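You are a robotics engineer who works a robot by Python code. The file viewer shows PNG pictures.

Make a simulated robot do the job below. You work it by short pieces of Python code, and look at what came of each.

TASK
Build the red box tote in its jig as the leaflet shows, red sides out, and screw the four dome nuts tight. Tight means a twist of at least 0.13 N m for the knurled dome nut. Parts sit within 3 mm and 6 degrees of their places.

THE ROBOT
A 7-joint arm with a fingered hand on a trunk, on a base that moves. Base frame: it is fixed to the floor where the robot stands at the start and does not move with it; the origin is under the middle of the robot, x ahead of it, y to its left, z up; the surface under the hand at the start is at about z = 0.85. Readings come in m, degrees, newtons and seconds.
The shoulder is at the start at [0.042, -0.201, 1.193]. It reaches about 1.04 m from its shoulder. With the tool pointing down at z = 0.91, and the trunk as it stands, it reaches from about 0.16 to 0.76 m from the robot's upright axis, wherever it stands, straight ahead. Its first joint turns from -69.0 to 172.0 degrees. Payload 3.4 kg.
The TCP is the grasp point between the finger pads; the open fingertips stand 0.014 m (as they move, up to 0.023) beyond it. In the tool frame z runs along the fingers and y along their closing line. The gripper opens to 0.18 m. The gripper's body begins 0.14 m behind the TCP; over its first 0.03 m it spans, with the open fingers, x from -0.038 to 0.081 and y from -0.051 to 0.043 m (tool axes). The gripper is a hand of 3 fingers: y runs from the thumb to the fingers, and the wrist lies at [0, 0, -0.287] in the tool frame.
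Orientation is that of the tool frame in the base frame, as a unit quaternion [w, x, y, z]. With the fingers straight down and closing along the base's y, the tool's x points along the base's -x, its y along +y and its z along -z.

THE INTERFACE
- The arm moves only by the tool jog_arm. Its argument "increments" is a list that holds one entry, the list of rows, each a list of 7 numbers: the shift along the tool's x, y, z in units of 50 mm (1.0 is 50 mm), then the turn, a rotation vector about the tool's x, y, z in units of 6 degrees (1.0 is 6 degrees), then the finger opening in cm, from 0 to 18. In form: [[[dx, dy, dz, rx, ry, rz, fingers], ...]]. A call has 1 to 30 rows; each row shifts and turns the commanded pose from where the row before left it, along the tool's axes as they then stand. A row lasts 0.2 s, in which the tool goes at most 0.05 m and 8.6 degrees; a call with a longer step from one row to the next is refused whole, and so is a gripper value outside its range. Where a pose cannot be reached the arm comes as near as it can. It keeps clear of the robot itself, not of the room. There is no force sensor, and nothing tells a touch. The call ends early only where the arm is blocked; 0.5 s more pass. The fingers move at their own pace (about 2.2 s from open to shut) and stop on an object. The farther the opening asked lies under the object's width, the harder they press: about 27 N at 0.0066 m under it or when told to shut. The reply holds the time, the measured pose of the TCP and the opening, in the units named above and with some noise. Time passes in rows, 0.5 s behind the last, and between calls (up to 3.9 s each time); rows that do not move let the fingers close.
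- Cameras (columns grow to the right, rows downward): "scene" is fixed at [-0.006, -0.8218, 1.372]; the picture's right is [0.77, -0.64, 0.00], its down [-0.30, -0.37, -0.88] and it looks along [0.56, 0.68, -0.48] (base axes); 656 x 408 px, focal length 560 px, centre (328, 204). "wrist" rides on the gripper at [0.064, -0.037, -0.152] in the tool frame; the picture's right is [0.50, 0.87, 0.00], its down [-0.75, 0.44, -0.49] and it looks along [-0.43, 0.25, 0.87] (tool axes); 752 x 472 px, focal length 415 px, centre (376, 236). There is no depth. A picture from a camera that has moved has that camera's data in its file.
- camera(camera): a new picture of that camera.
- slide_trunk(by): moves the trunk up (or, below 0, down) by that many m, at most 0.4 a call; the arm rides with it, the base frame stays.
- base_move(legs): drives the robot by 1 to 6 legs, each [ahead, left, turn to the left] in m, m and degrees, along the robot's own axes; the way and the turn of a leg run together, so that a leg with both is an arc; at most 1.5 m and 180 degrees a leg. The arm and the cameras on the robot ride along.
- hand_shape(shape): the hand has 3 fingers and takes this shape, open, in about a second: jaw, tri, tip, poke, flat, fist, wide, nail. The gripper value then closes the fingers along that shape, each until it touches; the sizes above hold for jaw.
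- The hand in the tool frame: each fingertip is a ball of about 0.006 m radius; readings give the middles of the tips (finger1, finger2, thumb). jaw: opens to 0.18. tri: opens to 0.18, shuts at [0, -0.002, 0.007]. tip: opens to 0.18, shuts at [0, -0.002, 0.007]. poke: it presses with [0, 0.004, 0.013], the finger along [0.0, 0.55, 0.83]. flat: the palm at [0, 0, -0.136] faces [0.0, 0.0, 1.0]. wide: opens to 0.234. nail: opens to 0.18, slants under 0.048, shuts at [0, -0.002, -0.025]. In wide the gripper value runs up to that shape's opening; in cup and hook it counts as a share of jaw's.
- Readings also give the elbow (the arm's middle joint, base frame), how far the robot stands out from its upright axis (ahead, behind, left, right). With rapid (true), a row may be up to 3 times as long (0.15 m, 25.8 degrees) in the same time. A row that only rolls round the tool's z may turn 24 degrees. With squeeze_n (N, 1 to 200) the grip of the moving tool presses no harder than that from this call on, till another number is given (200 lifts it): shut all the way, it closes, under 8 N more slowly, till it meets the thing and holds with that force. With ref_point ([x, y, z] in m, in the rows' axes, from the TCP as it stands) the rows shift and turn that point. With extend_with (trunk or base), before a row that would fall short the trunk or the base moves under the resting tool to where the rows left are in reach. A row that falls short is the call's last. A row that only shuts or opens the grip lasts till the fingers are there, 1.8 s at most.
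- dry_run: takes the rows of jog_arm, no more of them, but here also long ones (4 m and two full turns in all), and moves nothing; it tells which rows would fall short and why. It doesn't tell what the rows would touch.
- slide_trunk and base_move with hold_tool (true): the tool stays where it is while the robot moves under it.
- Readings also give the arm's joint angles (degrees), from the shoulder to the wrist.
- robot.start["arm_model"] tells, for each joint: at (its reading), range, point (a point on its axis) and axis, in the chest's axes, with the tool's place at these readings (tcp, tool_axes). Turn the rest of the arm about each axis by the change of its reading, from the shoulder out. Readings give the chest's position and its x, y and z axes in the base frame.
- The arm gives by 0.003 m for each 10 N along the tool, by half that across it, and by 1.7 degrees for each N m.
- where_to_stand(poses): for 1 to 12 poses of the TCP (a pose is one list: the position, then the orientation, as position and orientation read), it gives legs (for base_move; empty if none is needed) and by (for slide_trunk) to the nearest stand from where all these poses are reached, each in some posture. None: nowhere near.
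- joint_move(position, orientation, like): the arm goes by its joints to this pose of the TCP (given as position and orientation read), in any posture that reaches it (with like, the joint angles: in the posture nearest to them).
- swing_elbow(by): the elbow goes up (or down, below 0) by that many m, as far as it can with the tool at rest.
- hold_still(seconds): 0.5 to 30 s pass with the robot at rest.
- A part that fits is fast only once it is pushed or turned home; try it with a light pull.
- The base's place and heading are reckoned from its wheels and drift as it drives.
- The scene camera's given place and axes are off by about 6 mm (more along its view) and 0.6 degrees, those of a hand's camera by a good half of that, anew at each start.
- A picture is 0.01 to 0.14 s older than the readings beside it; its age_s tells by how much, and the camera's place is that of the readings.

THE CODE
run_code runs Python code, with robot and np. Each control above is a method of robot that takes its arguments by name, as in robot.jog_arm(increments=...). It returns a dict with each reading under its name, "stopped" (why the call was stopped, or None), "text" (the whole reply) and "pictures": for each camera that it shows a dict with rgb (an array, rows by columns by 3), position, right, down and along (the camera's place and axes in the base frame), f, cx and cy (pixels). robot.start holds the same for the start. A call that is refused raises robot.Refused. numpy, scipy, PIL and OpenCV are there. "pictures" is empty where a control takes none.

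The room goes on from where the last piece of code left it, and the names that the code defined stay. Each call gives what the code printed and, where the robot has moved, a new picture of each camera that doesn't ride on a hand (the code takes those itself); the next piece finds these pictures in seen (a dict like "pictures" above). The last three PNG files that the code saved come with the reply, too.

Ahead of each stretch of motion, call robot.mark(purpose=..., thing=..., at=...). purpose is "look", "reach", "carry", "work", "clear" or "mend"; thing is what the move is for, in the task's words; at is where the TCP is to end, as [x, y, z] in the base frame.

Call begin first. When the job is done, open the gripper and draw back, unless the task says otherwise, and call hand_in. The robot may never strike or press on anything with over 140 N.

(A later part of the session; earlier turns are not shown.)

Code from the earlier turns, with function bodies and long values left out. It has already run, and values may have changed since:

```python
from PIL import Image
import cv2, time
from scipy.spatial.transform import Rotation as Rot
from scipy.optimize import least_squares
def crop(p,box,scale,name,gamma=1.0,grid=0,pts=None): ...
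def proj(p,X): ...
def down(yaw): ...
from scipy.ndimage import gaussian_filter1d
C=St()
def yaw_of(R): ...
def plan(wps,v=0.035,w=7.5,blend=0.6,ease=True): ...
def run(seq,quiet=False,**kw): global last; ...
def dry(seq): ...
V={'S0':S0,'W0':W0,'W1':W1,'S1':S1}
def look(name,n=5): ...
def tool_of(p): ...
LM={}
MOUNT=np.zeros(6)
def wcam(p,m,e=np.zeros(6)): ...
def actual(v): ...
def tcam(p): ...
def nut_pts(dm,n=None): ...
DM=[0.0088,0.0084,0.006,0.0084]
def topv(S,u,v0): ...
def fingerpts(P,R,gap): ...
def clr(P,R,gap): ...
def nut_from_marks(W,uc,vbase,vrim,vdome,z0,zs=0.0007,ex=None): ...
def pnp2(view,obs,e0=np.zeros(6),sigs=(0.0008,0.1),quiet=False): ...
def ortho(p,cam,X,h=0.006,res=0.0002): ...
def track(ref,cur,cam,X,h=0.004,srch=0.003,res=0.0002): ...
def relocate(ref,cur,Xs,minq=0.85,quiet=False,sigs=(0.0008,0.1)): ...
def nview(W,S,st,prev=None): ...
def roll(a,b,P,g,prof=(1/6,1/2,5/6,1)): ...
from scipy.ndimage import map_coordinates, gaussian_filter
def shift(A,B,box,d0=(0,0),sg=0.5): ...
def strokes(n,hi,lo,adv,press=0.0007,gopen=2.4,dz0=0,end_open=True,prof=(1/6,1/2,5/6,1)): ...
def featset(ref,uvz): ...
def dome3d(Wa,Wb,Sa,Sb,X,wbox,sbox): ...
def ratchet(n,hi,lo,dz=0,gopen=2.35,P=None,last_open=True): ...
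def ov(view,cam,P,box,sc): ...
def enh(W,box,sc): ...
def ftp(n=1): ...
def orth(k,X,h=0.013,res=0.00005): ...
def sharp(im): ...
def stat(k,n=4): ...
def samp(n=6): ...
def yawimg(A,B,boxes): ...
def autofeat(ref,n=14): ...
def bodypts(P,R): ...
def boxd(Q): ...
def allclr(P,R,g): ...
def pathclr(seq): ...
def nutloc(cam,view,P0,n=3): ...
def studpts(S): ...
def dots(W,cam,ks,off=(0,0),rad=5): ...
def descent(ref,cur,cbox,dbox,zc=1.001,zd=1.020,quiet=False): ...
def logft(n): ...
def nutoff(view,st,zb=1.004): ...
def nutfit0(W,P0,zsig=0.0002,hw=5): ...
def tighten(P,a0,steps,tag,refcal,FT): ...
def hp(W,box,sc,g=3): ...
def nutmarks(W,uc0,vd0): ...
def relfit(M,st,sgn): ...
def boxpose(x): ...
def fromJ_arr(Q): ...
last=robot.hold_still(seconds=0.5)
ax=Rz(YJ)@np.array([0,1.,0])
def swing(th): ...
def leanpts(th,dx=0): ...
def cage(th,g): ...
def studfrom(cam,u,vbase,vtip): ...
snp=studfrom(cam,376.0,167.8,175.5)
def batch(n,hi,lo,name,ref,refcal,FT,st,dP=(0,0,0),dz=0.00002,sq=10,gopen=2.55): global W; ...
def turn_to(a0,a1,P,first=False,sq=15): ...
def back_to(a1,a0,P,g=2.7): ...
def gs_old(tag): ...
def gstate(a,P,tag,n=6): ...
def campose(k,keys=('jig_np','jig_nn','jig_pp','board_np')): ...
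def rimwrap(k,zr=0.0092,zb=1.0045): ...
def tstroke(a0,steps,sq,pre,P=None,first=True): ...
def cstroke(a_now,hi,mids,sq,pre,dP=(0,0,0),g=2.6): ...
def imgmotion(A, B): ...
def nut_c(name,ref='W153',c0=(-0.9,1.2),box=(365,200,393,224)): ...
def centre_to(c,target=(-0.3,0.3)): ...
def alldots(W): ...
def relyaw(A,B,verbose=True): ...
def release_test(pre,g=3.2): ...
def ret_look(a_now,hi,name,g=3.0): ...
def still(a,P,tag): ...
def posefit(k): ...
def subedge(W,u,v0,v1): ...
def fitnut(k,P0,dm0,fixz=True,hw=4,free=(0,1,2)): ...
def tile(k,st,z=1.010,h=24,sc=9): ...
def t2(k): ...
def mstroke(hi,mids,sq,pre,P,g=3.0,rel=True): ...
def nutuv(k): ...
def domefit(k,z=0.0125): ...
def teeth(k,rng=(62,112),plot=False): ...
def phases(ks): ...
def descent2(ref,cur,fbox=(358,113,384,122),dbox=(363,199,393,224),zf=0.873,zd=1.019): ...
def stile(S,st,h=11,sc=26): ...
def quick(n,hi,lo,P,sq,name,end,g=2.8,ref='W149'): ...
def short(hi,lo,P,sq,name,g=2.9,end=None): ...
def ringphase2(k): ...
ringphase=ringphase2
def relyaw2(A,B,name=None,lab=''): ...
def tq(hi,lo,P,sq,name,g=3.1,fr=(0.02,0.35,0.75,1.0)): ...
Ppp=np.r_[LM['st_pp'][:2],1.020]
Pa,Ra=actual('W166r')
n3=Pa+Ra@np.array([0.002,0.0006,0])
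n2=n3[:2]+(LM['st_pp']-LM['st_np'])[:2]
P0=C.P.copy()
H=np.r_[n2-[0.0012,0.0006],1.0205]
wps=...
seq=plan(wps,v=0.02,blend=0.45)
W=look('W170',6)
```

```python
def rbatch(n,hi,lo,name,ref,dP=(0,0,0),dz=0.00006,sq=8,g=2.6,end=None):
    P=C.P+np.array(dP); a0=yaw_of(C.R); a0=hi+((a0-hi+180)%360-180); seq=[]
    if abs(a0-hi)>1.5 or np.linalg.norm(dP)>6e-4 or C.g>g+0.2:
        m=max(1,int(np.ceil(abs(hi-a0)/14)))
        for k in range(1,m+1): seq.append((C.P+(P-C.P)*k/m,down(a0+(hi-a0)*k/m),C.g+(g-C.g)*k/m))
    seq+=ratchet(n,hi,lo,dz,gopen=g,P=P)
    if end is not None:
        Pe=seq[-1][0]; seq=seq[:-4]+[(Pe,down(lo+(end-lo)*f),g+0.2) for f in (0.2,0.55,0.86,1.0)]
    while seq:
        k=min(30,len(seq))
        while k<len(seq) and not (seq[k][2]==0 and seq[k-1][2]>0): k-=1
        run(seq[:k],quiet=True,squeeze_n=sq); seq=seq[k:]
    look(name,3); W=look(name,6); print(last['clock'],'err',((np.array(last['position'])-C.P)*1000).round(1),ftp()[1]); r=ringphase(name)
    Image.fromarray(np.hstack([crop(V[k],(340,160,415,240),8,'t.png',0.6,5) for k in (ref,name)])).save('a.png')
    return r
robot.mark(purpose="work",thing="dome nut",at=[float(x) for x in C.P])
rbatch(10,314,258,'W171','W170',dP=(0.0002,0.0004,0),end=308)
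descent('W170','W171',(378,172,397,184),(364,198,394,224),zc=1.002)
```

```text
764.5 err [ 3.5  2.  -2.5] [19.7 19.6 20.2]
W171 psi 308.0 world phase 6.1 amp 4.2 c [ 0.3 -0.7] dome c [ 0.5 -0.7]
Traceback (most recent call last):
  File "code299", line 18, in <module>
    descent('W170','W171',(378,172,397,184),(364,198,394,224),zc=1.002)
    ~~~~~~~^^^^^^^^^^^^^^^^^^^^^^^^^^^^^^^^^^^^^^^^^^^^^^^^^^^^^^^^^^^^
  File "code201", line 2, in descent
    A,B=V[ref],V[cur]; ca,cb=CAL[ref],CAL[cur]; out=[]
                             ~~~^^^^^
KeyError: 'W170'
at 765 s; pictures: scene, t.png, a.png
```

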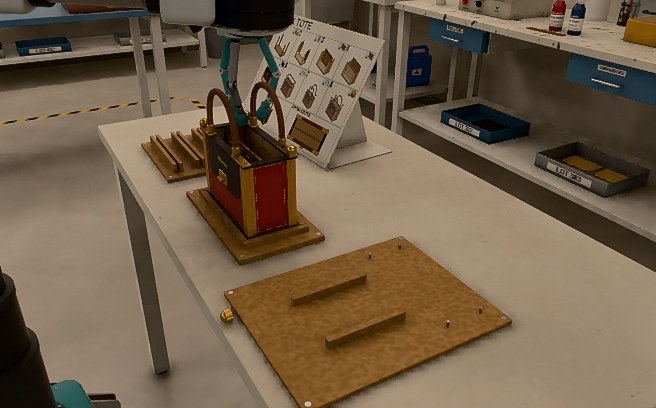

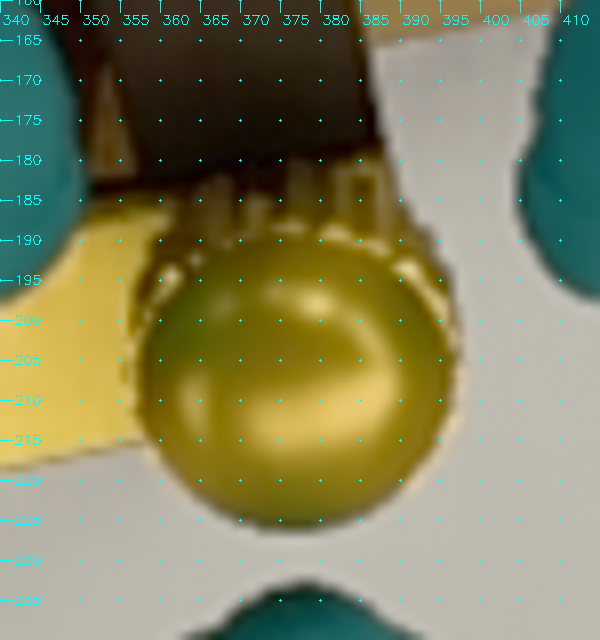

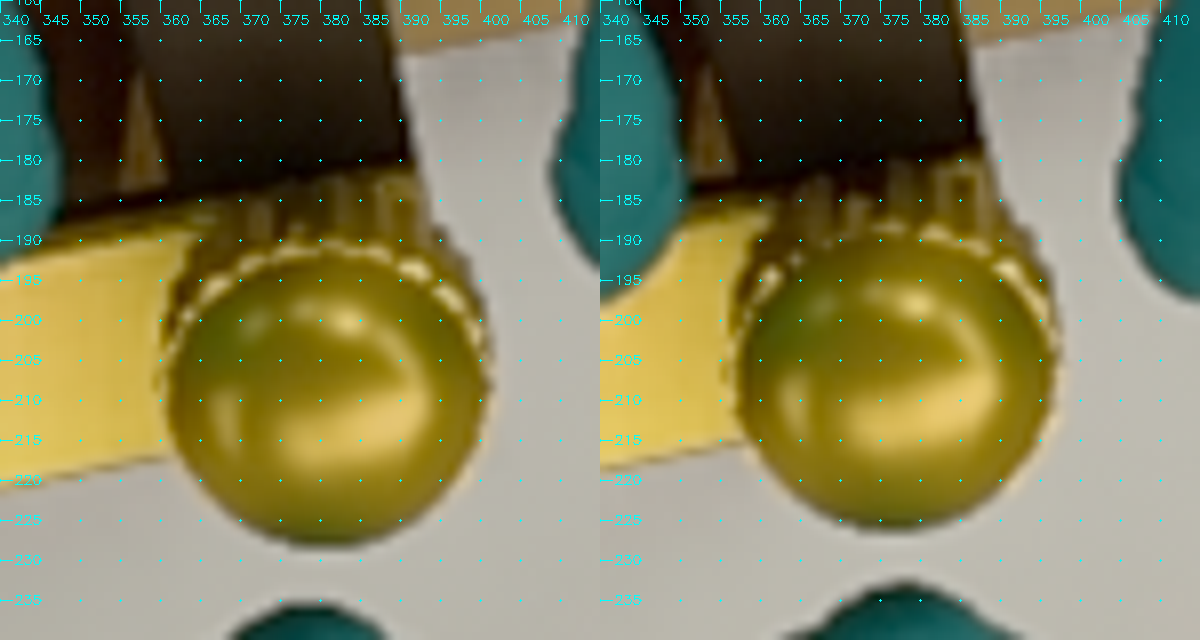

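```python
def relyaw2(A,B,name=None,lab=''):
    ga=gaussian_filter(A['rgb'].mean(2),0.7); gb=gaussian_filter(B['rgb'].mean(2),0.7); cam=wcam(A,MOUNT)
    P0,R0=tool_of(A); P1,R1=tool_of(B); e1=np.r_[P1-P0,Rot.from_matrix(R1@R0.T).as_rotvec()]
    def teal(p): r=p['rgb']; return (r[...,1]>1.2*r[...,0])&(r[...,2]>1.2*r[...,0])
    m=(teal(A)|teal(B)).astype(np.uint8); hull=np.zeros_like(m)
    cv2.fillPoly(hull,[np.array([(40,472),(85,200),(130,178),(200,185),(200,260),(195,472)]),np.array([(560,472),(545,200),(600,178),(660,200),(720,472)])],1)
    corners=np.array([np.r_[LM[k][:2]+0.012*np.sign(LM[k][:2]-np.array([0.4724,-0.0363])),z] for k in ('st_nn','st_np','st_pn','st_pp') for z in (0.865,1.025)]+[np.r_[(LM[a][:2]*f+LM[b][:2]*(1-f)),1.10] for a,b in(('st_nn','st_np'),('st_pn','st_pp')) for f in (0.25,0.75)])
    corners=corners[(corners-cam['position'])@cam['along']>0.02]
    U=proj(cam,corners); cv2.fillConvexPoly(hull,cv2.convexHull(np.clip(U,-3000,3000).astype(np.int32)),1)
    mask=~(cv2.dilate(m|hull,np.ones((21,21),np.uint8))>0); mask[:8]=mask[-8:]=False; mask[:,:8]=mask[:,-8:]=False
    gy,gx=np.gradient(ga); g=np.hypot(gx,gy); sel=mask&(g>3.0); vv,uu=np.nonzero(sel)
    d=cam['along']+np.outer((uu+.5-cam['cx'])/cam['f'],cam['right'])+np.outer((vv+.5-cam['cy'])/cam['f'],cam['down'])
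    X=cam['position']+d*((0.86-cam['position'][2])/d[:,2])[:,None]
    ok=np.nonzero((X[:,0]-0.18*X[:,1]>0.325)&(np.linalg.norm(X-cam['position'],axis=1)<0.62))[0]
    if len(ok)>5000: ok=np.random.default_rng(0).choice(ok,5000,replace=False)
    X=X[ok]; vv,uu=vv[ok],uu[ok]; I0=ga[vv,uu]
    from scipy.ndimage import spline_filter
    sp=spline_filter(gb)
    def f(e):
        U=proj(wcam(A,MOUNT,e[:6]),X); return np.r_[(map_coordinates(sp,[U[:,1]-.5,U[:,0]-.5],order=3,prefilter=False,mode='nearest')*(1+e[6])-I0)/1.5,(e[:3]-e1[:3])/0.002]
    s=least_squares(f,np.r_[e1,0],x_scale=0.001,loss='soft_l1',max_nfev=25); y=np.degrees(s.x[5])
    net=-(y-0.065*s.x[1]*1000)
    print(lab,len(X),'dP',(s.x[:3]*1000).round(2),'drot',np.degrees(s.x[3:6]).round(3),'mad',np.median(np.abs(s.fun)).round(2),'-> twist %.2f Nm'%(net/1.7))
    if name:
        im=np.clip(A['rgb'],0,255).astype(np.uint8).copy(); im[vv,uu]=(0,255,255); Image.fromarray(im).save(name)
    return net/1.7
P2=C.P+np.array([-0.0003,-0.0003,-0.0006]); print(P2)
tq(292,269.5,P2,12,'W172')
```

```text
[0.528  0.0514 1.02  ]
W172g psi -90.5 lag 0.18 0.09 err [ 0.6  1.  -1.4] R 12.4 centre [0.5 1. ] gaps [127. 122. 112.] side [-1.5 -1.9 -0. ] j7+psi 144.8
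  release dq [-0.1  0.1  0.   0.1  0.   0.   0.1] rad [21.7 22.9 21.8]  5000 dP [-0.26  0.04 -0.17] drot [ 0.059  0.046 -0.145] mad 0.76 -> twist 0.09 Nm
W172r psi 269.5 world phase 7.3 amp 3.1 c [2.2 0.1] dome c [-0.5  0.8]
at 769 s; pictures: scene, t.png, a.png
```

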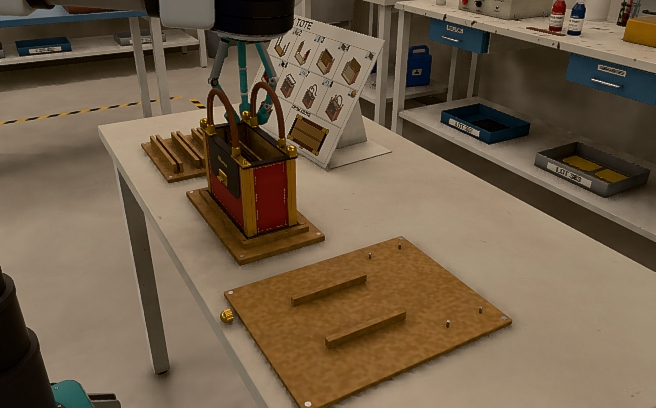

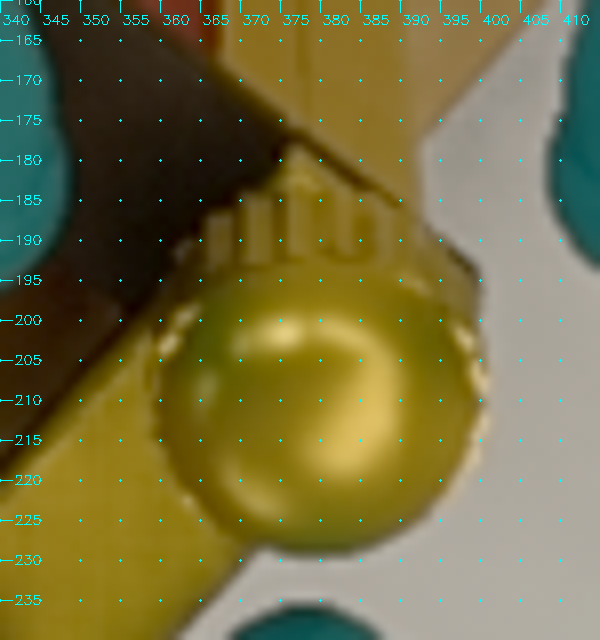

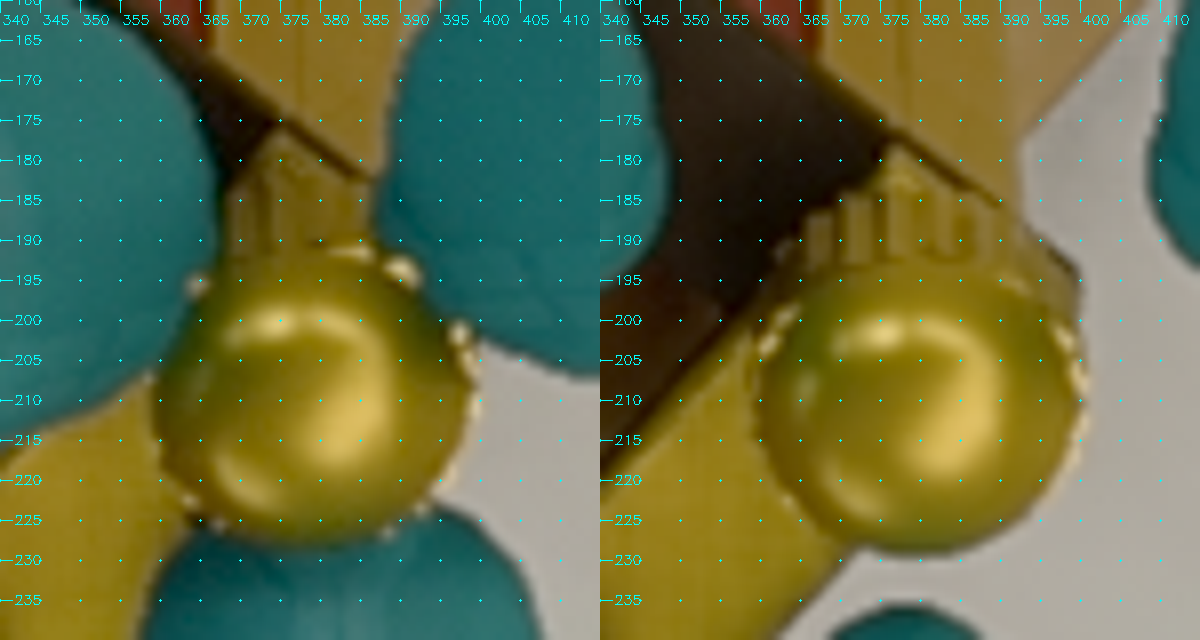

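```python
def ringphase(k,P1=None,w=8):
    P1=domefit(k)[0] if P1 is None else np.array(P1)/1000
    W=V[k]; tc=tcam(W); th=np.radians(np.arange(0,360,1.0)); rr=np.linspace(0.0080,0.0092,4); rgb=W['rgb']
    img=rgb[...,0]+rgb[...,2]; teal=gaussian_filter((rgb[...,1]>rgb[...,0]*1.05).astype(float),1.0)
    from scipy.ndimage import spline_filter
    sp=spline_filter(img[150:280,310:450])
    def z(x,y):
        X=np.stack([x+rr[:,None]*np.cos(th),y+rr[:,None]*np.sin(th),np.full((4,360),0.0037)],-1).reshape(-1,3)
        U=proj(tc,X); I=map_coordinates(sp,[U[:,1]-150.5,U[:,0]-310.5],order=3,prefilter=False,mode='nearest').reshape(4,360).mean(0)
        m=map_coordinates(teal,[U[:,1]-.5,U[:,0]-.5],order=1).reshape(4,360).mean(0)<0.05
        return (np.clip(I-gaussian_filter1d(I,7,mode='wrap'),-25,25)*m*np.exp(24j*th)).sum()/360
    _,x0,y0=max([(abs(z(P1[0]+dx,P1[1]+dy)),P1[0]+dx,P1[1]+dy) for dx in np.arange(-w,w+1,1.5)*1e-4 for dy in np.arange(-w,w+1,1.5)*1e-4])
    zc=z(x0,y0); ph=np.degrees(np.angle(zc))/24%15; a=yaw_of(W['cmd'][1])%360
    tb=np.radians(np.arange(-75,15.1,0.5)); zz=np.linspace(0.0055,0.0105,8)
    X=np.stack([np.tile(x0+0.0086*np.cos(tb),(8,1)),np.tile(y0+0.0086*np.sin(tb),(8,1)),np.tile(zz[:,None],(1,len(tb)))],-1).reshape(-1,3); U=proj(tc,X)
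    I=map_coordinates(sp,[U[:,1]-150.5,U[:,0]-310.5],order=3,prefilter=False).reshape(8,-1).mean(0); I=I-gaussian_filter1d(I,14,mode='nearest'); wn=np.hanning(len(tb))**0.5
    zb=(I*wn*np.exp(24j*tb)).sum()/wn.sum(); pb=np.degrees(np.angle(zb))/24%15
    print(k,'psi %.1f'%a,'world phase rim %.1f (amp %.1f) band %.1f (amp %.1f)'%((ph-a)%15,abs(zc),(pb-a)%15,abs(zb)),'c',np.round([x0*1000,y0*1000],1),'dome c',(P1[:2]*1000).round(1))
    return (ph-a)%15,np.array([x0,y0])*1000
for k in ('W170','W171','W172g','W172r'): ringphase(k)
for k in ('W161','W162','W163','W165r','W166r'): ringphase(k)
```

```text
W170 psi 308.0 world phase rim 9.4 (amp 5.1) band 12.2 (amp 4.9) c [0.5 1.4] dome c [0.6 1.3]
W171 psi 308.0 world phase rim 6.4 (amp 4.2) band 10.5 (amp 6.6) c [ 0.2 -0.8] dome c [ 0.5 -0.7]
W172g psi 269.5 world phase rim 1.6 (amp 1.8) band 6.6 (amp 5.3) c [-0.4  0.5] dome c [-0.   0.3]
W172r psi 269.5 world phase rim 6.9 (amp 2.6) band 7.7 (amp 7.7) c [0.4 1.1] dome c [-0.5  0.8]
W161 psi 288.0 world phase rim 6.3 (amp 5.1) band 10.6 (amp 2.1) c [ 0.1 -0. ] dome c [-0.2  0.3]
W162 psi 320.7 world phase rim 6.9 (amp 8.2) band 9.8 (amp 1.5) c [0.3 2.6] dome c [0.1 3.1]
W163 psi 292.0 world phase rim 6.6 (amp 6.2) band 9.3 (amp 1.8) c [0.6 0.2] dome c [0.4 0.5]
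W165r psi 268.0 world phase rim 2.6 (amp 4.1) band 6.0 (amp 1.1) c [-0.2 -0.1] dome c [0.4 0.7]
W166r psi 270.0 world phase rim 4.1 (amp 4.9) band 4.2 (amp 0.8) c [2.  0.6] dome c [1.9 1.1]
at 769 s; pictures: none, as the robot has not moved
```

```python
def tq2(hi,mid,lo,P,sq,name,g=3.1):
    a0=yaw_of(C.R); a0=hi+((a0-hi+180)%360-180); seq=[]
    if abs(a0-hi)>0.5 or np.linalg.norm(P-C.P)>5e-4:
        m=max(1,int(np.ceil(abs(hi-a0)/14)))
        for k in range(1,m+1):
            f=k/m; f=0.5*f+0.5*(0.5-0.5*np.cos(np.pi*f)); seq.append((C.P+(P-C.P)*f,down(a0+(hi-a0)*f),C.g))
    A=hi-mid; seq.append((P,down(hi),0))
    for f in (0.02,0.35,0.75,1.0): seq.append((P,down(hi-A*f),0))
    run(seq,quiet=True,squeeze_n=sq); look(name+'f',1); look(name+'f',2)
    run([(P,down(lo),0)],quiet=True); look(name+'g',1); look(name+'g',2); qa=last['joint angles']
    run([(P,down(lo),g)],quiet=True); look(name+'r',2); look(name+'r',5)
    gs_old(name+'f'); gs_old(name+'g'); print('  release dq',np.round(np.array(last['joint angles'])-qa,1),'rad',ftp()[1],end=' '); y=relyaw2(V[name+'g'],V[name+'r'])
    Image.fromarray(np.hstack([crop(V[k],(355,175,405,235),9,'t.png',0.6,5) for k in (name+'f',name+'g',name+'r')])).save('a.png')
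    for k in 'fgr': ringphase(name+k)
    return y
tq2(303,275.5,269.5,P2,12,'W173')
```

```text
W173f psi -84.5 lag 0.18 0.07 err [ 0.3  1.3 -1.8] R 11.5 centre [0.  1.4] gaps [122. 129. 109.] side [-0.8 -2.8  0.3] j7+psi 145.0
W173g psi -90.5 lag 0.5 0.45 err [ 1.7  2.3 -2.2] R 10.9 centre [-1.3  0.7] gaps [113. 135. 112.] side [ 1.3 -1.3  0.3] j7+psi 144.8
  release dq [ 0.   0.   0.  -0.1  0.1  0.1  0.1] rad [22.3 21.5 21.9]  5000 dP [-1.01 -0.54  0.91] drot [-0.163  0.132 -0.249] mad 1.25 -> twist 0.13 Nm
W173f psi 275.5 world phase rim 14.3 (amp 1.9) band 13.8 (amp 4.3) c [-0.7  2.3] dome c [-0.5  1.6]
W173g psi 269.5 world phase rim 4.9 (amp 1.9) band 7.2 (amp 4.1) c [-2.3  0.6] dome c [-2.4  0.3]
W173r psi 269.5 world phase rim 2.9 (amp 3.4) band 5.5 (amp 8.1) c [-0.5  1.9] dome c [-0.9  1.2]
at 776 s; pictures: scene, t.png, a.png
```

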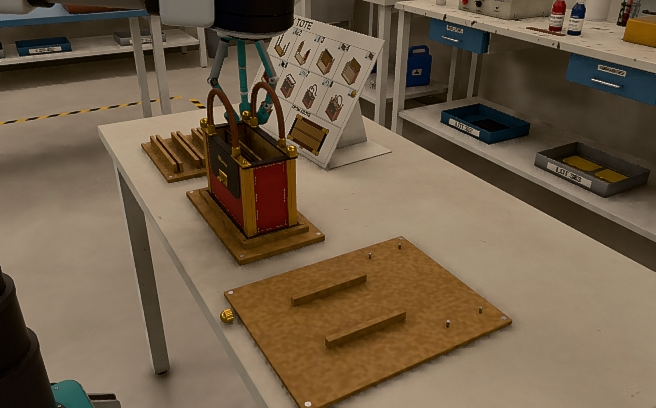

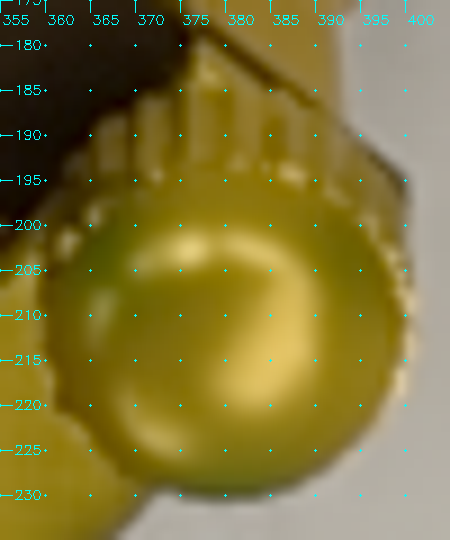

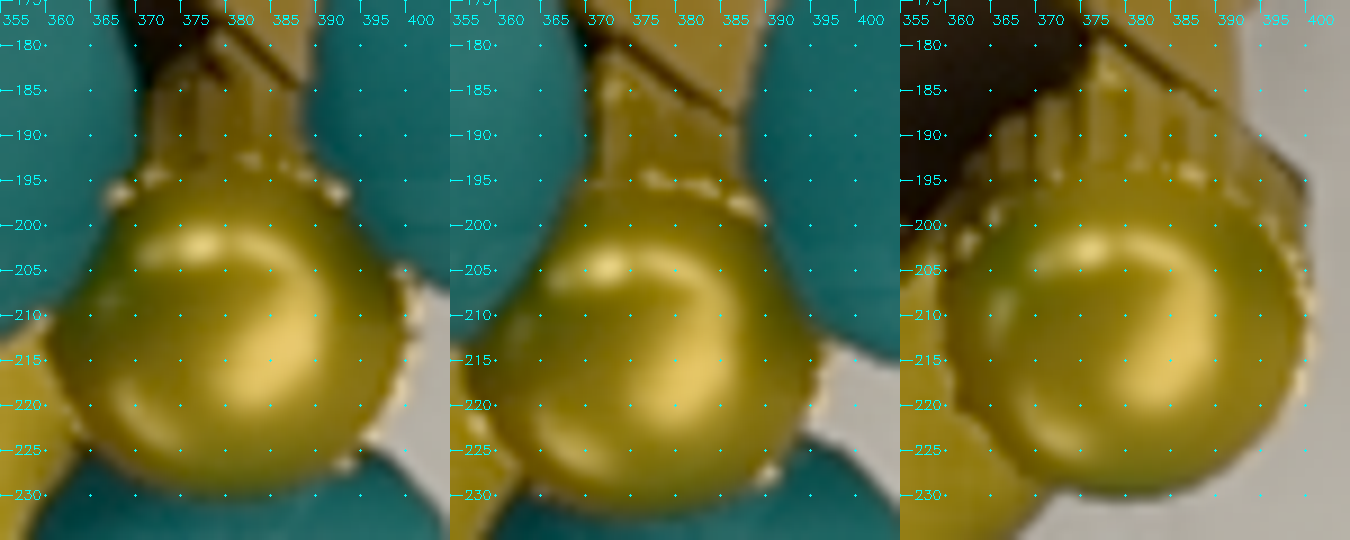

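```python
def strokes(n,hi,lo,P,sq,g=2.9):
    a0=yaw_of(C.R); a0=hi+((a0-hi+180)%360-180); seq=[]; A=hi-lo
    for i in range(n):
        if abs(a0-hi)>0.5 or (i==0 and np.linalg.norm(P-C.P)>5e-4):
            m=max(1,int(np.ceil(abs(hi-a0)/15)))
            for k in range(1,m+1):
                f=k/m; f=0.5*f+0.5*(0.5-0.5*np.cos(np.pi*f)); seq.append(((C.P+(P-C.P)*f) if i==0 else P,down(a0+(hi-a0)*f),C.g if i==0 else g))
        seq.append((P,down(hi),0))
        for f in (0.12,0.42,0.75,0.95,1.0): seq.append((P,down(hi-A*f),0))
        seq.append((P,down(lo),g)); a0=lo
    while seq:
        k=min(30,len(seq))
        while k<len(seq) and not (seq[k-1][2]>0 and seq[k-2][2]==0): k-=1
        run(seq[:k],quiet=True,squeeze_n=sq); seq=seq[k:]; print(last['clock'],'err',((np.array(last['position'])-P)*1000).round(1),ftp()[1])
P2=P2+np.array([0,-0.0004,0])
strokes(3,312,263,P2,12)
look('W174',3); look('W174',5); ph,c=ringphase('W174')
if np.abs(c).max()<3.5: tq2(308,275.5,269.5,P2,12,'W175')
```

```text
784.1 err [ 1.3  0.2 -0.9] [21.3 20.8 19.6]
788.4 err [ 2.3 -0.1 -1.7] [21.3 20.8 20.4]
W174 psi 263.0 world phase rim 6.7 (amp 3.7) band 6.6 (amp 5.5) c [ 0.9 -0. ] dome c [0.  0.8]
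W175f psi -84.5 lag 0.34 0.29 err [-0.5  1.  -3.1] R 12.7 centre [-1.3  1.4] gaps [127. 129. 105.] side [-0.1 -1.1  0.2] j7+psi 144.9
W175g psi -90.5 lag 0.66 0.68 err [-0.5  0.7 -3. ] R 12.5 centre [-1.   1.3] gaps [119. 134. 107.] side [-0.1 -2.4  0.2] j7+psi 144.4
  release dq [ 0.  -0.1  0.  -0.1  0.1  0.2  0.2] rad [22.4 21.1 20.3]  5000 dP [-0.52 -0.46  0.94] drot [-0.226  0.054 -0.325] mad 1.12 -> twist 0.17 Nm
W175f psi 275.5 world phase rim 14.9 (amp 1.4) band 0.4 (amp 2.1) c [-1.2  1.5] dome c [-1.6  2. ]
W175g psi 269.5 world phase rim 0.2 (amp 1.2) band 1.7 (amp 3.3) c [-1.9  2.3] dome c [-1.7  1.8]
W175r psi 269.5 world phase rim 2.2 (amp 3.7) band 6.1 (amp 7.1) c [-0.4  2.2] dome c [-0.2  2.1]
at 794 s; pictures: scene, t.png, a.png
```

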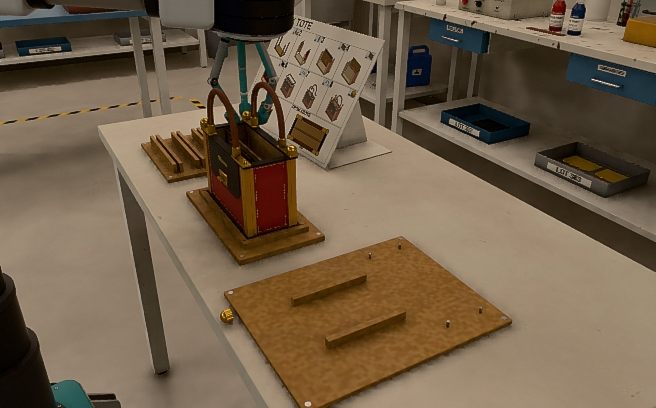

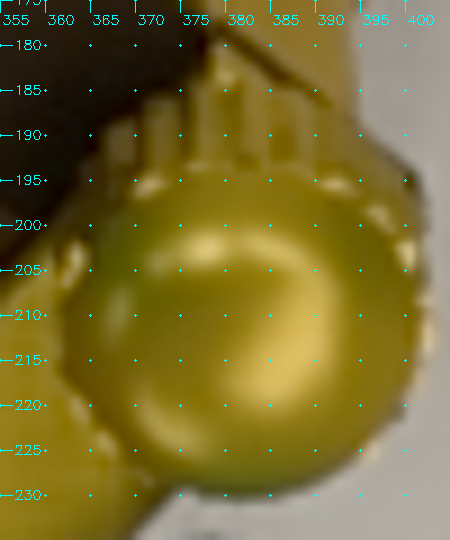

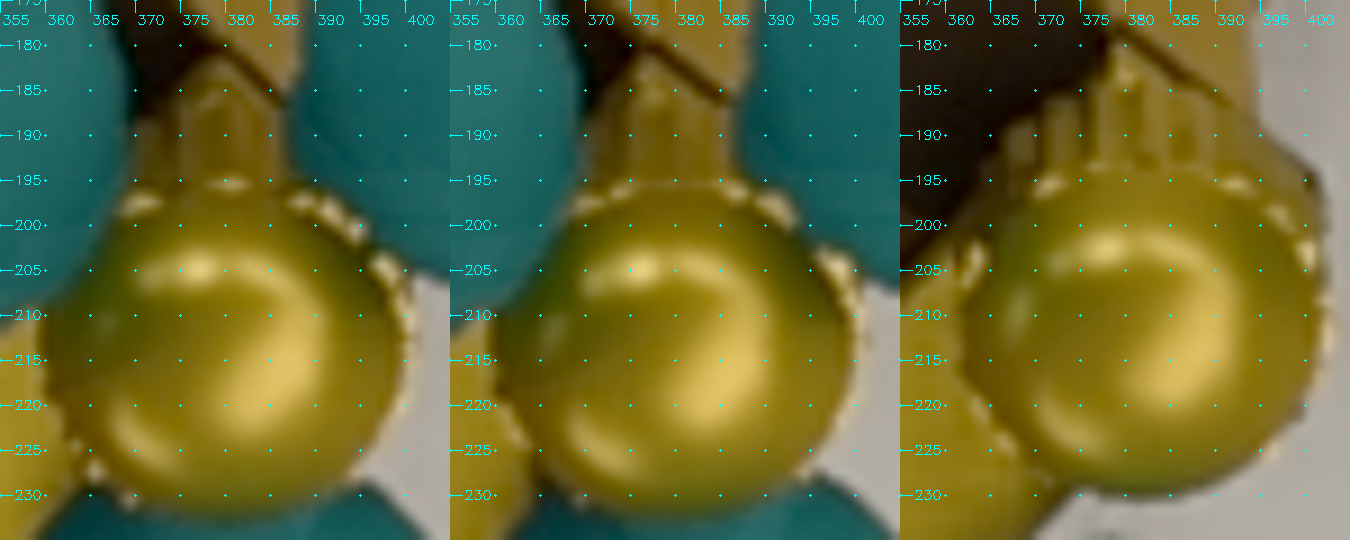

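```python
def aligned(ks,box=(355,178,405,232),sc=7,name='a.png',dbox=(367,199,391,222)):
    ref=V[ks[0]]; out=[]; ims=[]
    a=ref['rgb'].sum(2)[dbox[1]:dbox[3],dbox[0]:dbox[2]].astype(np.float32)
    for k in ks:
        b=V[k]['rgb'].sum(2)[dbox[1]-14:dbox[3]+14,dbox[0]-14:dbox[2]+14].astype(np.float32)
        m=cv2.matchTemplate(b,a,cv2.TM_CCOEFF_NORMED); j,i=np.unravel_index(m.argmax(),m.shape)
        d,q=shift(ref,V[k],dbox,d0=(i-14,j-14))
        yy,xx=np.mgrid[box[1]:box[3]:1/sc,box[0]:box[2]:1/sc]
        im=np.stack([map_coordinates(V[k]['rgb'][...,c],[yy+d[1],xx+d[0]],order=3) for c in range(3)],-1)
        im=(np.clip(im/255,0,1)**0.6*255).astype(np.uint8).copy(); cv2.putText(im,k,(2,im.shape[0]-6),0,0.5,(255,255,255),1); ims.append(im); out.append(d)
    Image.fromarray(np.vstack([i[:int(28*sc)] for i in ims])).save(name); return out
def samephase(ks):
    ds=aligned(ks); P0=domefit(ks[0])[0]*1000; ph,c0=ringphase(ks[0]); 
    for k,d in zip(ks[1:],ds[1:]):
        c=c0+d[0]/2.52*np.array([0.5,0.866])-d[1]/2.27*np.array([0.866,-0.5]); ringphase(k,np.r_[c,12.5],w=0)
ringphase('W173r')
samephase(['W173r','W172r','W175r','W174'])
aligned(['W172r','W173r','W175r'],sc=12)
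```

```text
W173r psi 269.5 world phase rim 2.9 (amp 3.4) band 5.5 (amp 8.1) c [-0.5  1.9] dome c [-0.9  1.2]
W173r psi 269.5 world phase rim 2.9 (amp 3.4) band 5.5 (amp 8.1) c [-0.5  1.9] dome c [-0.9  1.2]
W172r psi 269.5 world phase rim 6.4 (amp 0.6) band 7.1 (amp 7.2) c [-0.1  1.5] dome c [-0.1  1.5]
W175r psi 269.5 world phase rim 1.8 (amp 2.5) band 3.1 (amp 6.6) c [-0.1  2.5] dome c [-0.1  2.5]
W174 psi 263.0 world phase rim 12.7 (amp 2.6) band 14.8 (amp 5.7) c [0.4 1.4] dome c [0.4 1.4]
at 794 s; pictures: a.png
```

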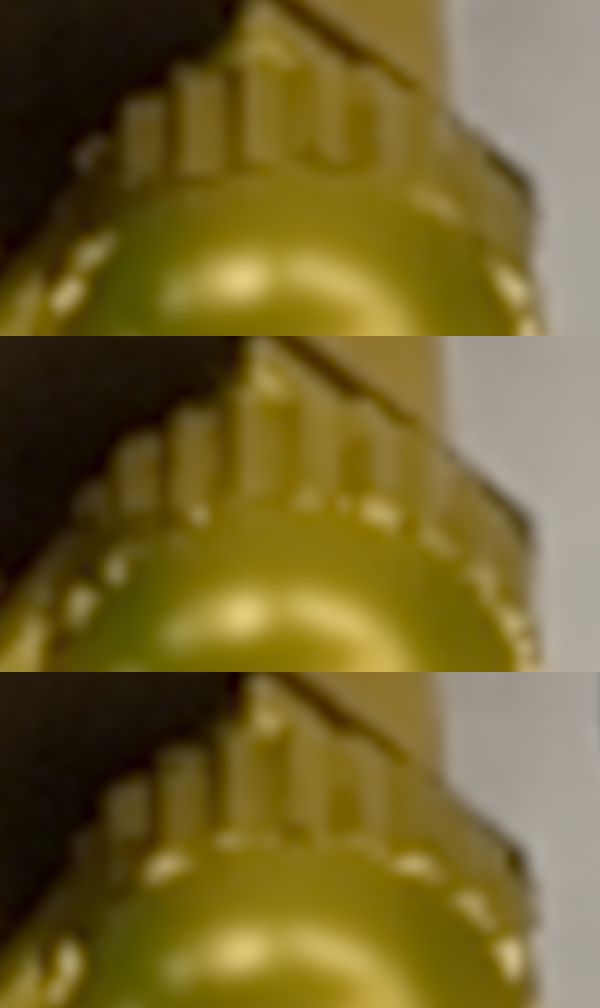

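```python
def zoomrow(ks,box=(362,178,402,232),sc=11,gam=0.55):
    ims=[]
    for k in ks:
        P,cost,tc=domefit(k); rgb=V[k]['rgb']
        U=proj(tc,P+nut_pts(DM)@np.diag([1,-1,-1.]).T); uc=(U[:,0].min()+U[:,0].max())/2; vb=U[:,1].max()
        yy,xx=np.mgrid[-52:2:1/sc,-23:23:1/sc]
        im=np.stack([map_coordinates(rgb[...,c],[yy+vb-.5,xx+uc-.5],order=3) for c in range(3)],-1)
        im=(np.clip(im/200,0,1)**gam*255).astype(np.uint8).copy(); cv2.putText(im,k,(2,im.shape[0]-6),0,0.6,(255,255,255),1)
        for x in range(3,46,5): im[::8,int(x*sc)]=(0,255,255)
        ims.append(im)
    return ims
a=zoomrow(['W173f','W173g','W175f','W175g'],sc=10)
Image.fromarray(np.hstack([np.vstack(a[:2]),np.vstack(a[2:])])).save('a.png')
```

```text
at 794 s; pictures: a.png
```

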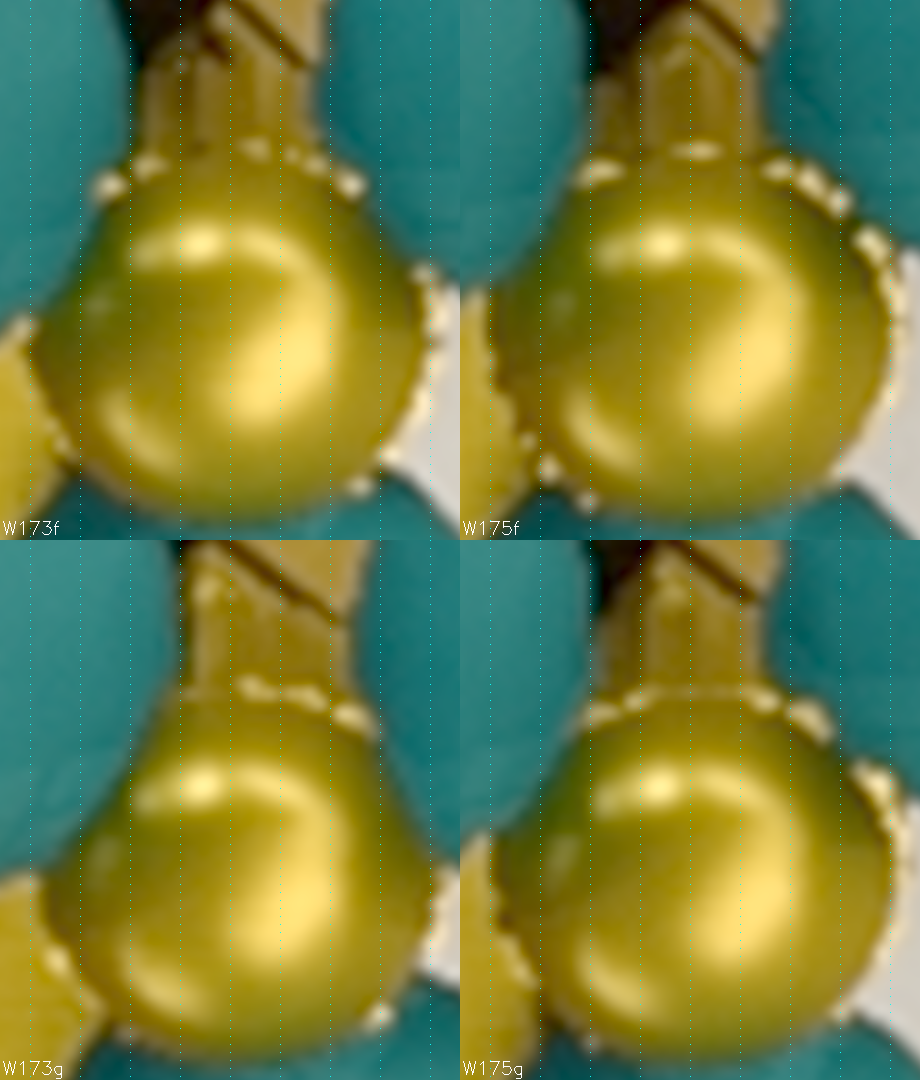

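```python
P2=P2+np.array([0.0005,0,0])
strokes(2,310,265,P2,13)
look('W176',3); look('W176',5); ph,c=ringphase('W176')
if np.abs(c).max()<3.5: tq2(308,275.5,269.5,P2,13,'W177')
a=zoomrow(['W177f','W177g'],sc=10); Image.fromarray(np.hstack(a)).save('b.png')
aligned(['W173r','W175r','W177r'],sc=12)
```

```text
803.2 err [ 1.3  1.2 -2.6] [21.6 22.3 20.3]
W176 psi 265.0 world phase rim 14.0 (amp 2.7) band 1.8 (amp 6.6) c [0.2 1.6] dome c [0.7 1.9]
W177f psi -84.5 lag 0.18 0.03 err [ 1.6  1.4 -1.1] R 13.1 centre [0.4 0.6] gaps [127. 121. 112.] side [-1.3 -0.9  0.5] j7+psi 145.0
W177g psi -90.5 lag 0.42 0.39 err [ 3.   0.5 -2.1] R 12.5 centre [-0.4 -0.1] gaps [101. 133. 125.] side [ 2.2 -1.7  0.5] j7+psi 144.6
  release dq [ 0.   0.   0.  -0.1  0.1  0.   0.1] rad [22.1 20.9 20.9]  5000 dP [-0.38 -0.04 -0.32] drot [ 0.072  0.041 -0.28 ] mad 0.94 -> twist 0.16 Nm
W177f psi 275.5 world phase rim 13.4 (amp 1.4) band 1.4 (amp 4.7) c [-0.8  0.8] dome c [-0.3  0.7]
W177g psi 269.5 world phase rim 9.6 (amp 2.0) band 9.5 (amp 6.7) c [ 0.4 -0.7] dome c [0.  0.1]
W177r psi 269.5 world phase rim 2.4 (amp 3.8) band 5.6 (amp 9.0) c [-0.2  0.5] dome c [-0.1  0.3]
at 809 s; pictures: scene, t.png, b.png, a.png
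```

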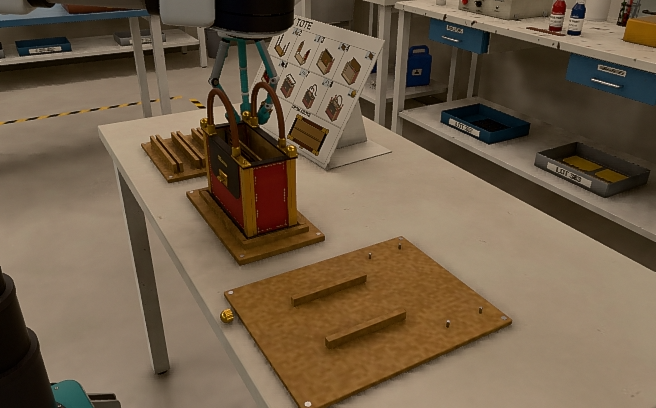

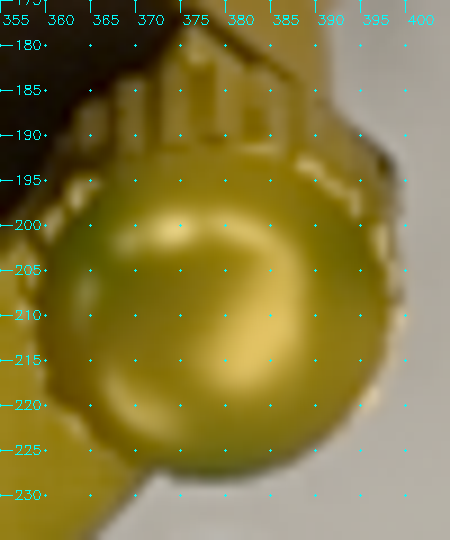

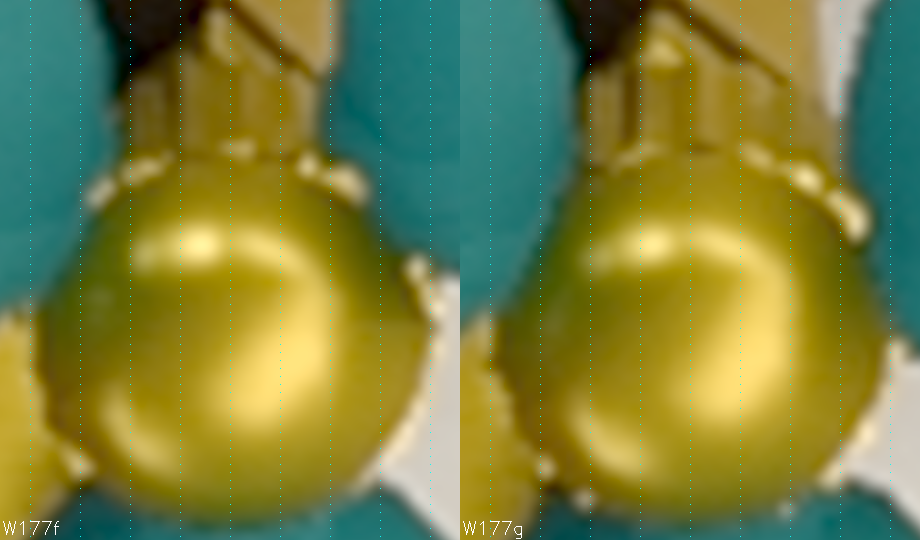

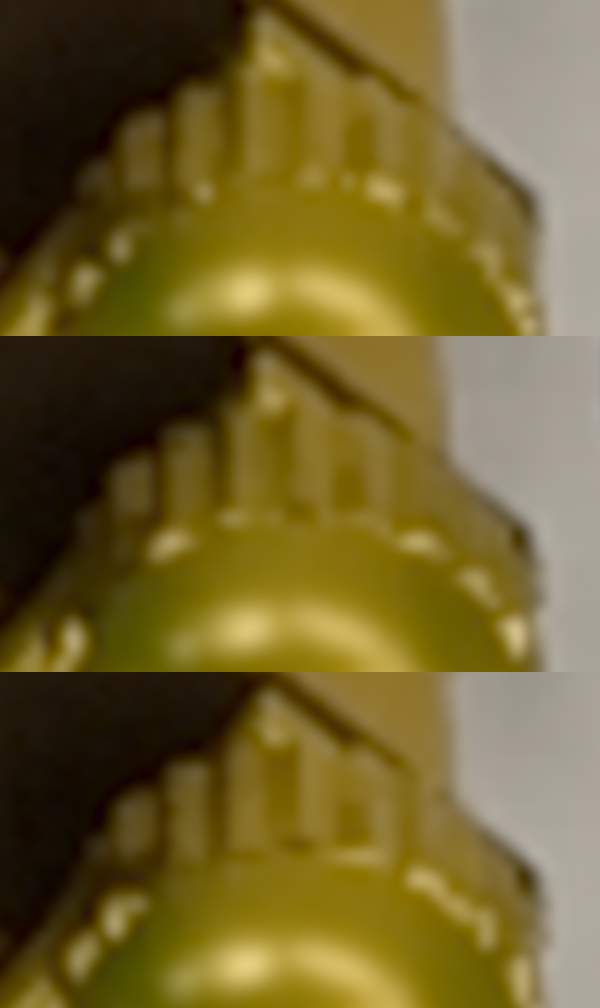

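```python
from scipy.ndimage import spline_filter
def domefit2(k,z=0.0125):
    W=V[k]; tc=tcam(W); R0=np.diag([1,-1,-1.]); rgb=W['rgb']; P=domefit(k)[0].copy()
    # smooth part of the dome: register against a synthetic-free symmetric edge search on the dome's own outline
    L=gaussian_filter(rgb,(0.5,0.5,0)); pts_m=nut_pts(DM)[144:]
    for it in range(3):
        U=proj(tc,P+pts_m@R0.T); pts=[];ns=[];ws=[]
        for a in np.radians(np.arange(15,166,5)):
            nn=np.array([np.cos(a),np.sin(a)]); h=U@nn; w=np.exp((h-h.max())/0.15); q=(w@U)/w.sum(); q=q+nn*(h.max()-q@nn)
            hw=2.5 if it==0 else 1.5; s_=np.arange(-hw-1.5,hw+1.51,0.1); Q=q+s_[:,None]*nn
            col=np.stack([map_coordinates(L[...,c],[Q[:,1]-.5,Q[:,0]-.5],order=1) for c in range(3)],1)
            if col[0,1]>col[0,0]*1.02: continue
            g=np.linalg.norm(gaussian_filter1d(col,4,axis=0,order=1),axis=1); g[np.abs(s_)>hw]=0; i=g.argmax()
            if g[i]<0.8: continue
            wg=np.clip(g-0.6*g[i],0,None)*(np.abs(s_-s_[i])<1.5); pts.append(q+nn*(wg@s_)/wg.sum()); ns.append(nn)
        pts=np.array(pts); ns=np.array(ns)
        f=lambda y: np.r_[((proj(tc,np.r_[y[:2],z]+pts_m@R0.T)@ns.T).max(0)+y[2]*1000-(pts*ns).sum(1))/0.3,y[2]/0.0003]
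        s=least_squares(f,np.r_[P[:2],0],x_scale=0.001,loss='soft_l1',max_nfev=10); P[:2]=s.x[:2]
    return P,s.x[2]*1000,len(pts),tc
def bandphase(k,verbose=True):
    P,dr,n,tc=domefit2(k); rgb=V[k]['rgb']; a=yaw_of(V[k]['cmd'][1])%360
    tb=np.radians(np.arange(-85,25.1,0.5)); zz=np.linspace(0.0058,0.0102,8)
    X=np.stack([np.tile(P[0]+0.0086*np.cos(tb),(8,1)),np.tile(P[1]+0.0086*np.sin(tb),(8,1)),np.tile(zz[:,None],(1,len(tb)))],-1).reshape(-1,3); U=proj(tc,X)
    col=np.stack([map_coordinates(rgb[150:280,310:450,c],[U[:,1]-150.5,U[:,0]-310.5],order=3) for c in range(3)],-1).reshape(8,-1,3)
    m=gaussian_filter1d((col[...,1]>col[...,0]*0.98).any(0).astype(float),5)<0.02
    I=np.log(col[...,0].mean(0)+8); w=gaussian_filter1d(m.astype(float),4,mode='constant')*m
    t=np.degrees(tb); A=np.c_[np.ones_like(t),t/50,(t/50)**2,(t/50)**3,np.cos(24*tb),np.sin(24*tb)]
    x=np.linalg.lstsq(A*w[:,None],I*w,rcond=None)[0]; pb=np.degrees(np.arctan2(x[5],x[4]))/24%15
    if verbose: print(k,'psi %.1f'%a,'world %.1f tool %.1f amp %.3f span %d'%((pb-a)%15,pb,np.hypot(x[4],x[5]),m.sum()/2),'c',(P[:2]*1000).round(2),'dr %.2f n %d'%(dr,n))
    im=cv2.resize((np.clip(col[::-1]/160,0,1)**0.6*255).astype(np.uint8),(884,40),interpolation=cv2.INTER_CUBIC); cv2.putText(im,k,(2,14),0,0.5,(255,255,255),1)
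    return (pb-a)%15,P[:2]*1000,im
def bands(ks):
    A=np.vstack([bandphase(k)[2] for k in ks]); 
    for d in range(0,111,15): A[::5,d*8]=(0,255,255)
    Image.fromarray(A).save('a.png')
bands(['W170','W171','W172g','W172r','W173f','W173g','W173r','W174','W175f','W175g','W175r','W176','W177f','W177g','W177r'])
```

```text
W170 psi 308.0 world 12.0 tool 5.0 amp 0.097 span 110 c [0.15 1.45] dr -0.16 n 31
W171 psi 308.0 world 9.1 tool 2.1 amp 0.126 span 110 c [ 0.13 -0.51] dr -0.26 n 31
W172g psi 269.5 world 7.2 tool 6.7 amp 0.089 span 41 c [-0.06  0.5 ] dr 0.23 n 31
W172r psi 269.5 world 9.6 tool 9.1 amp 0.100 span 110 c [-0.61  1.23] dr -0.00 n 31
W173f psi 275.5 world 4.5 tool 10.0 amp 0.070 span 39 c [-0.77  1.77] dr -0.11 n 31
W173g psi 269.5 world 4.0 tool 3.5 amp 0.044 span 37 c [-2.37  0.98] dr -0.06 n 31
W173r psi 269.5 world 8.2 tool 7.7 amp 0.098 span 110 c [-0.98  1.66] dr -0.13 n 31
W174 psi 263.0 world 1.4 tool 9.4 amp 0.071 span 110 c [0.01 1.34] dr -0.21 n 31
W175f psi 275.5 world 0.5 tool 6.0 amp 0.081 span 37 c [-1.77  2.03] dr 0.33 n 30
W175g psi 269.5 world 4.2 tool 3.7 amp 0.055 span 36 c [-1.76  2.25] dr -0.10 n 31
W175r psi 269.5 world 4.7 tool 4.2 amp 0.082 span 110 c [-0.42  2.39] dr -0.06 n 31
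W176 psi 265.0 world 0.1 tool 10.1 amp 0.087 span 110 c [0.01 1.75] dr -0.12 n 31
W177f psi 275.5 world 1.0 tool 6.5 amp 0.077 span 44 c [-0.68  0.87] dr -0.14 n 31
W177g psi 269.5 world 6.1 tool 5.6 amp 0.110 span 69 c [-0.15  0.27] dr -0.04 n 31
W177r psi 269.5 world 5.7 tool 5.2 amp 0.094 span 110 c [-0.33  0.56] dr -0.08 n 31
at 809 s; pictures: a.png
```

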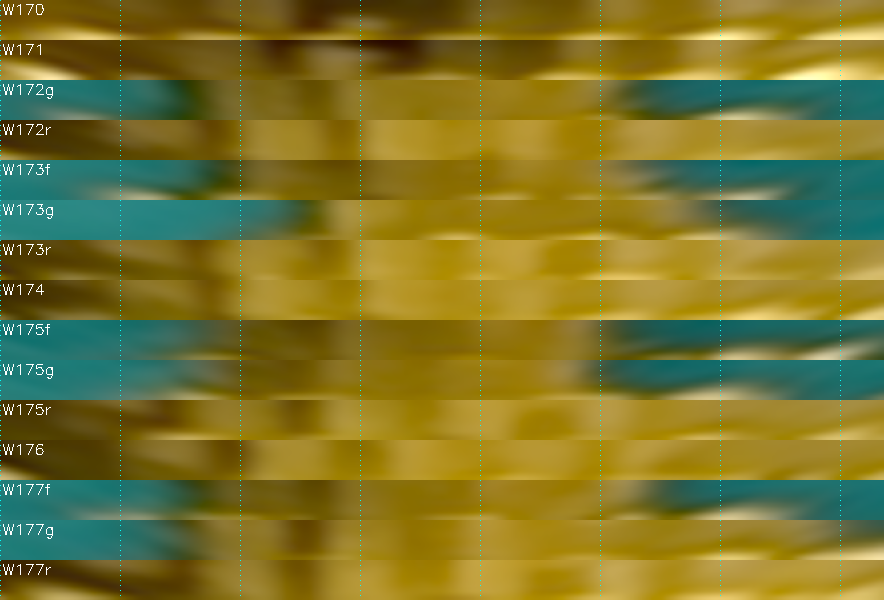

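```python
crop(V['W177r'],(0,0,752,472),1.8,'b.png',0.7)
Image.fromarray(np.hstack([crop(V[k],(345,85,425,200),5,'t.png',0.6,10) for k in ('W172r','W175r','W177r')])).save('a.png')
for k in ('W172r','W173r','W175r','W177r'): print(k,alldots(V[k]))
```

```text
W172r {'jig_pp': array([439.74, 109.23]), 'rack_pn': array([572.47,  33.01])}
W173r {'jig_pp': array([439.62, 109.58]), 'rack_pn': array([572.29,  34.09])}
W175r {'jig_pp': array([440.8 , 109.44]), 'rack_pn': array([573.64,  34.41])}
W177r {'jig_pp': array([438.7 , 107.66]), 'rack_pn': array([571.83,  31.85])}
at 809 s; pictures: b.png, t.png, a.png
```

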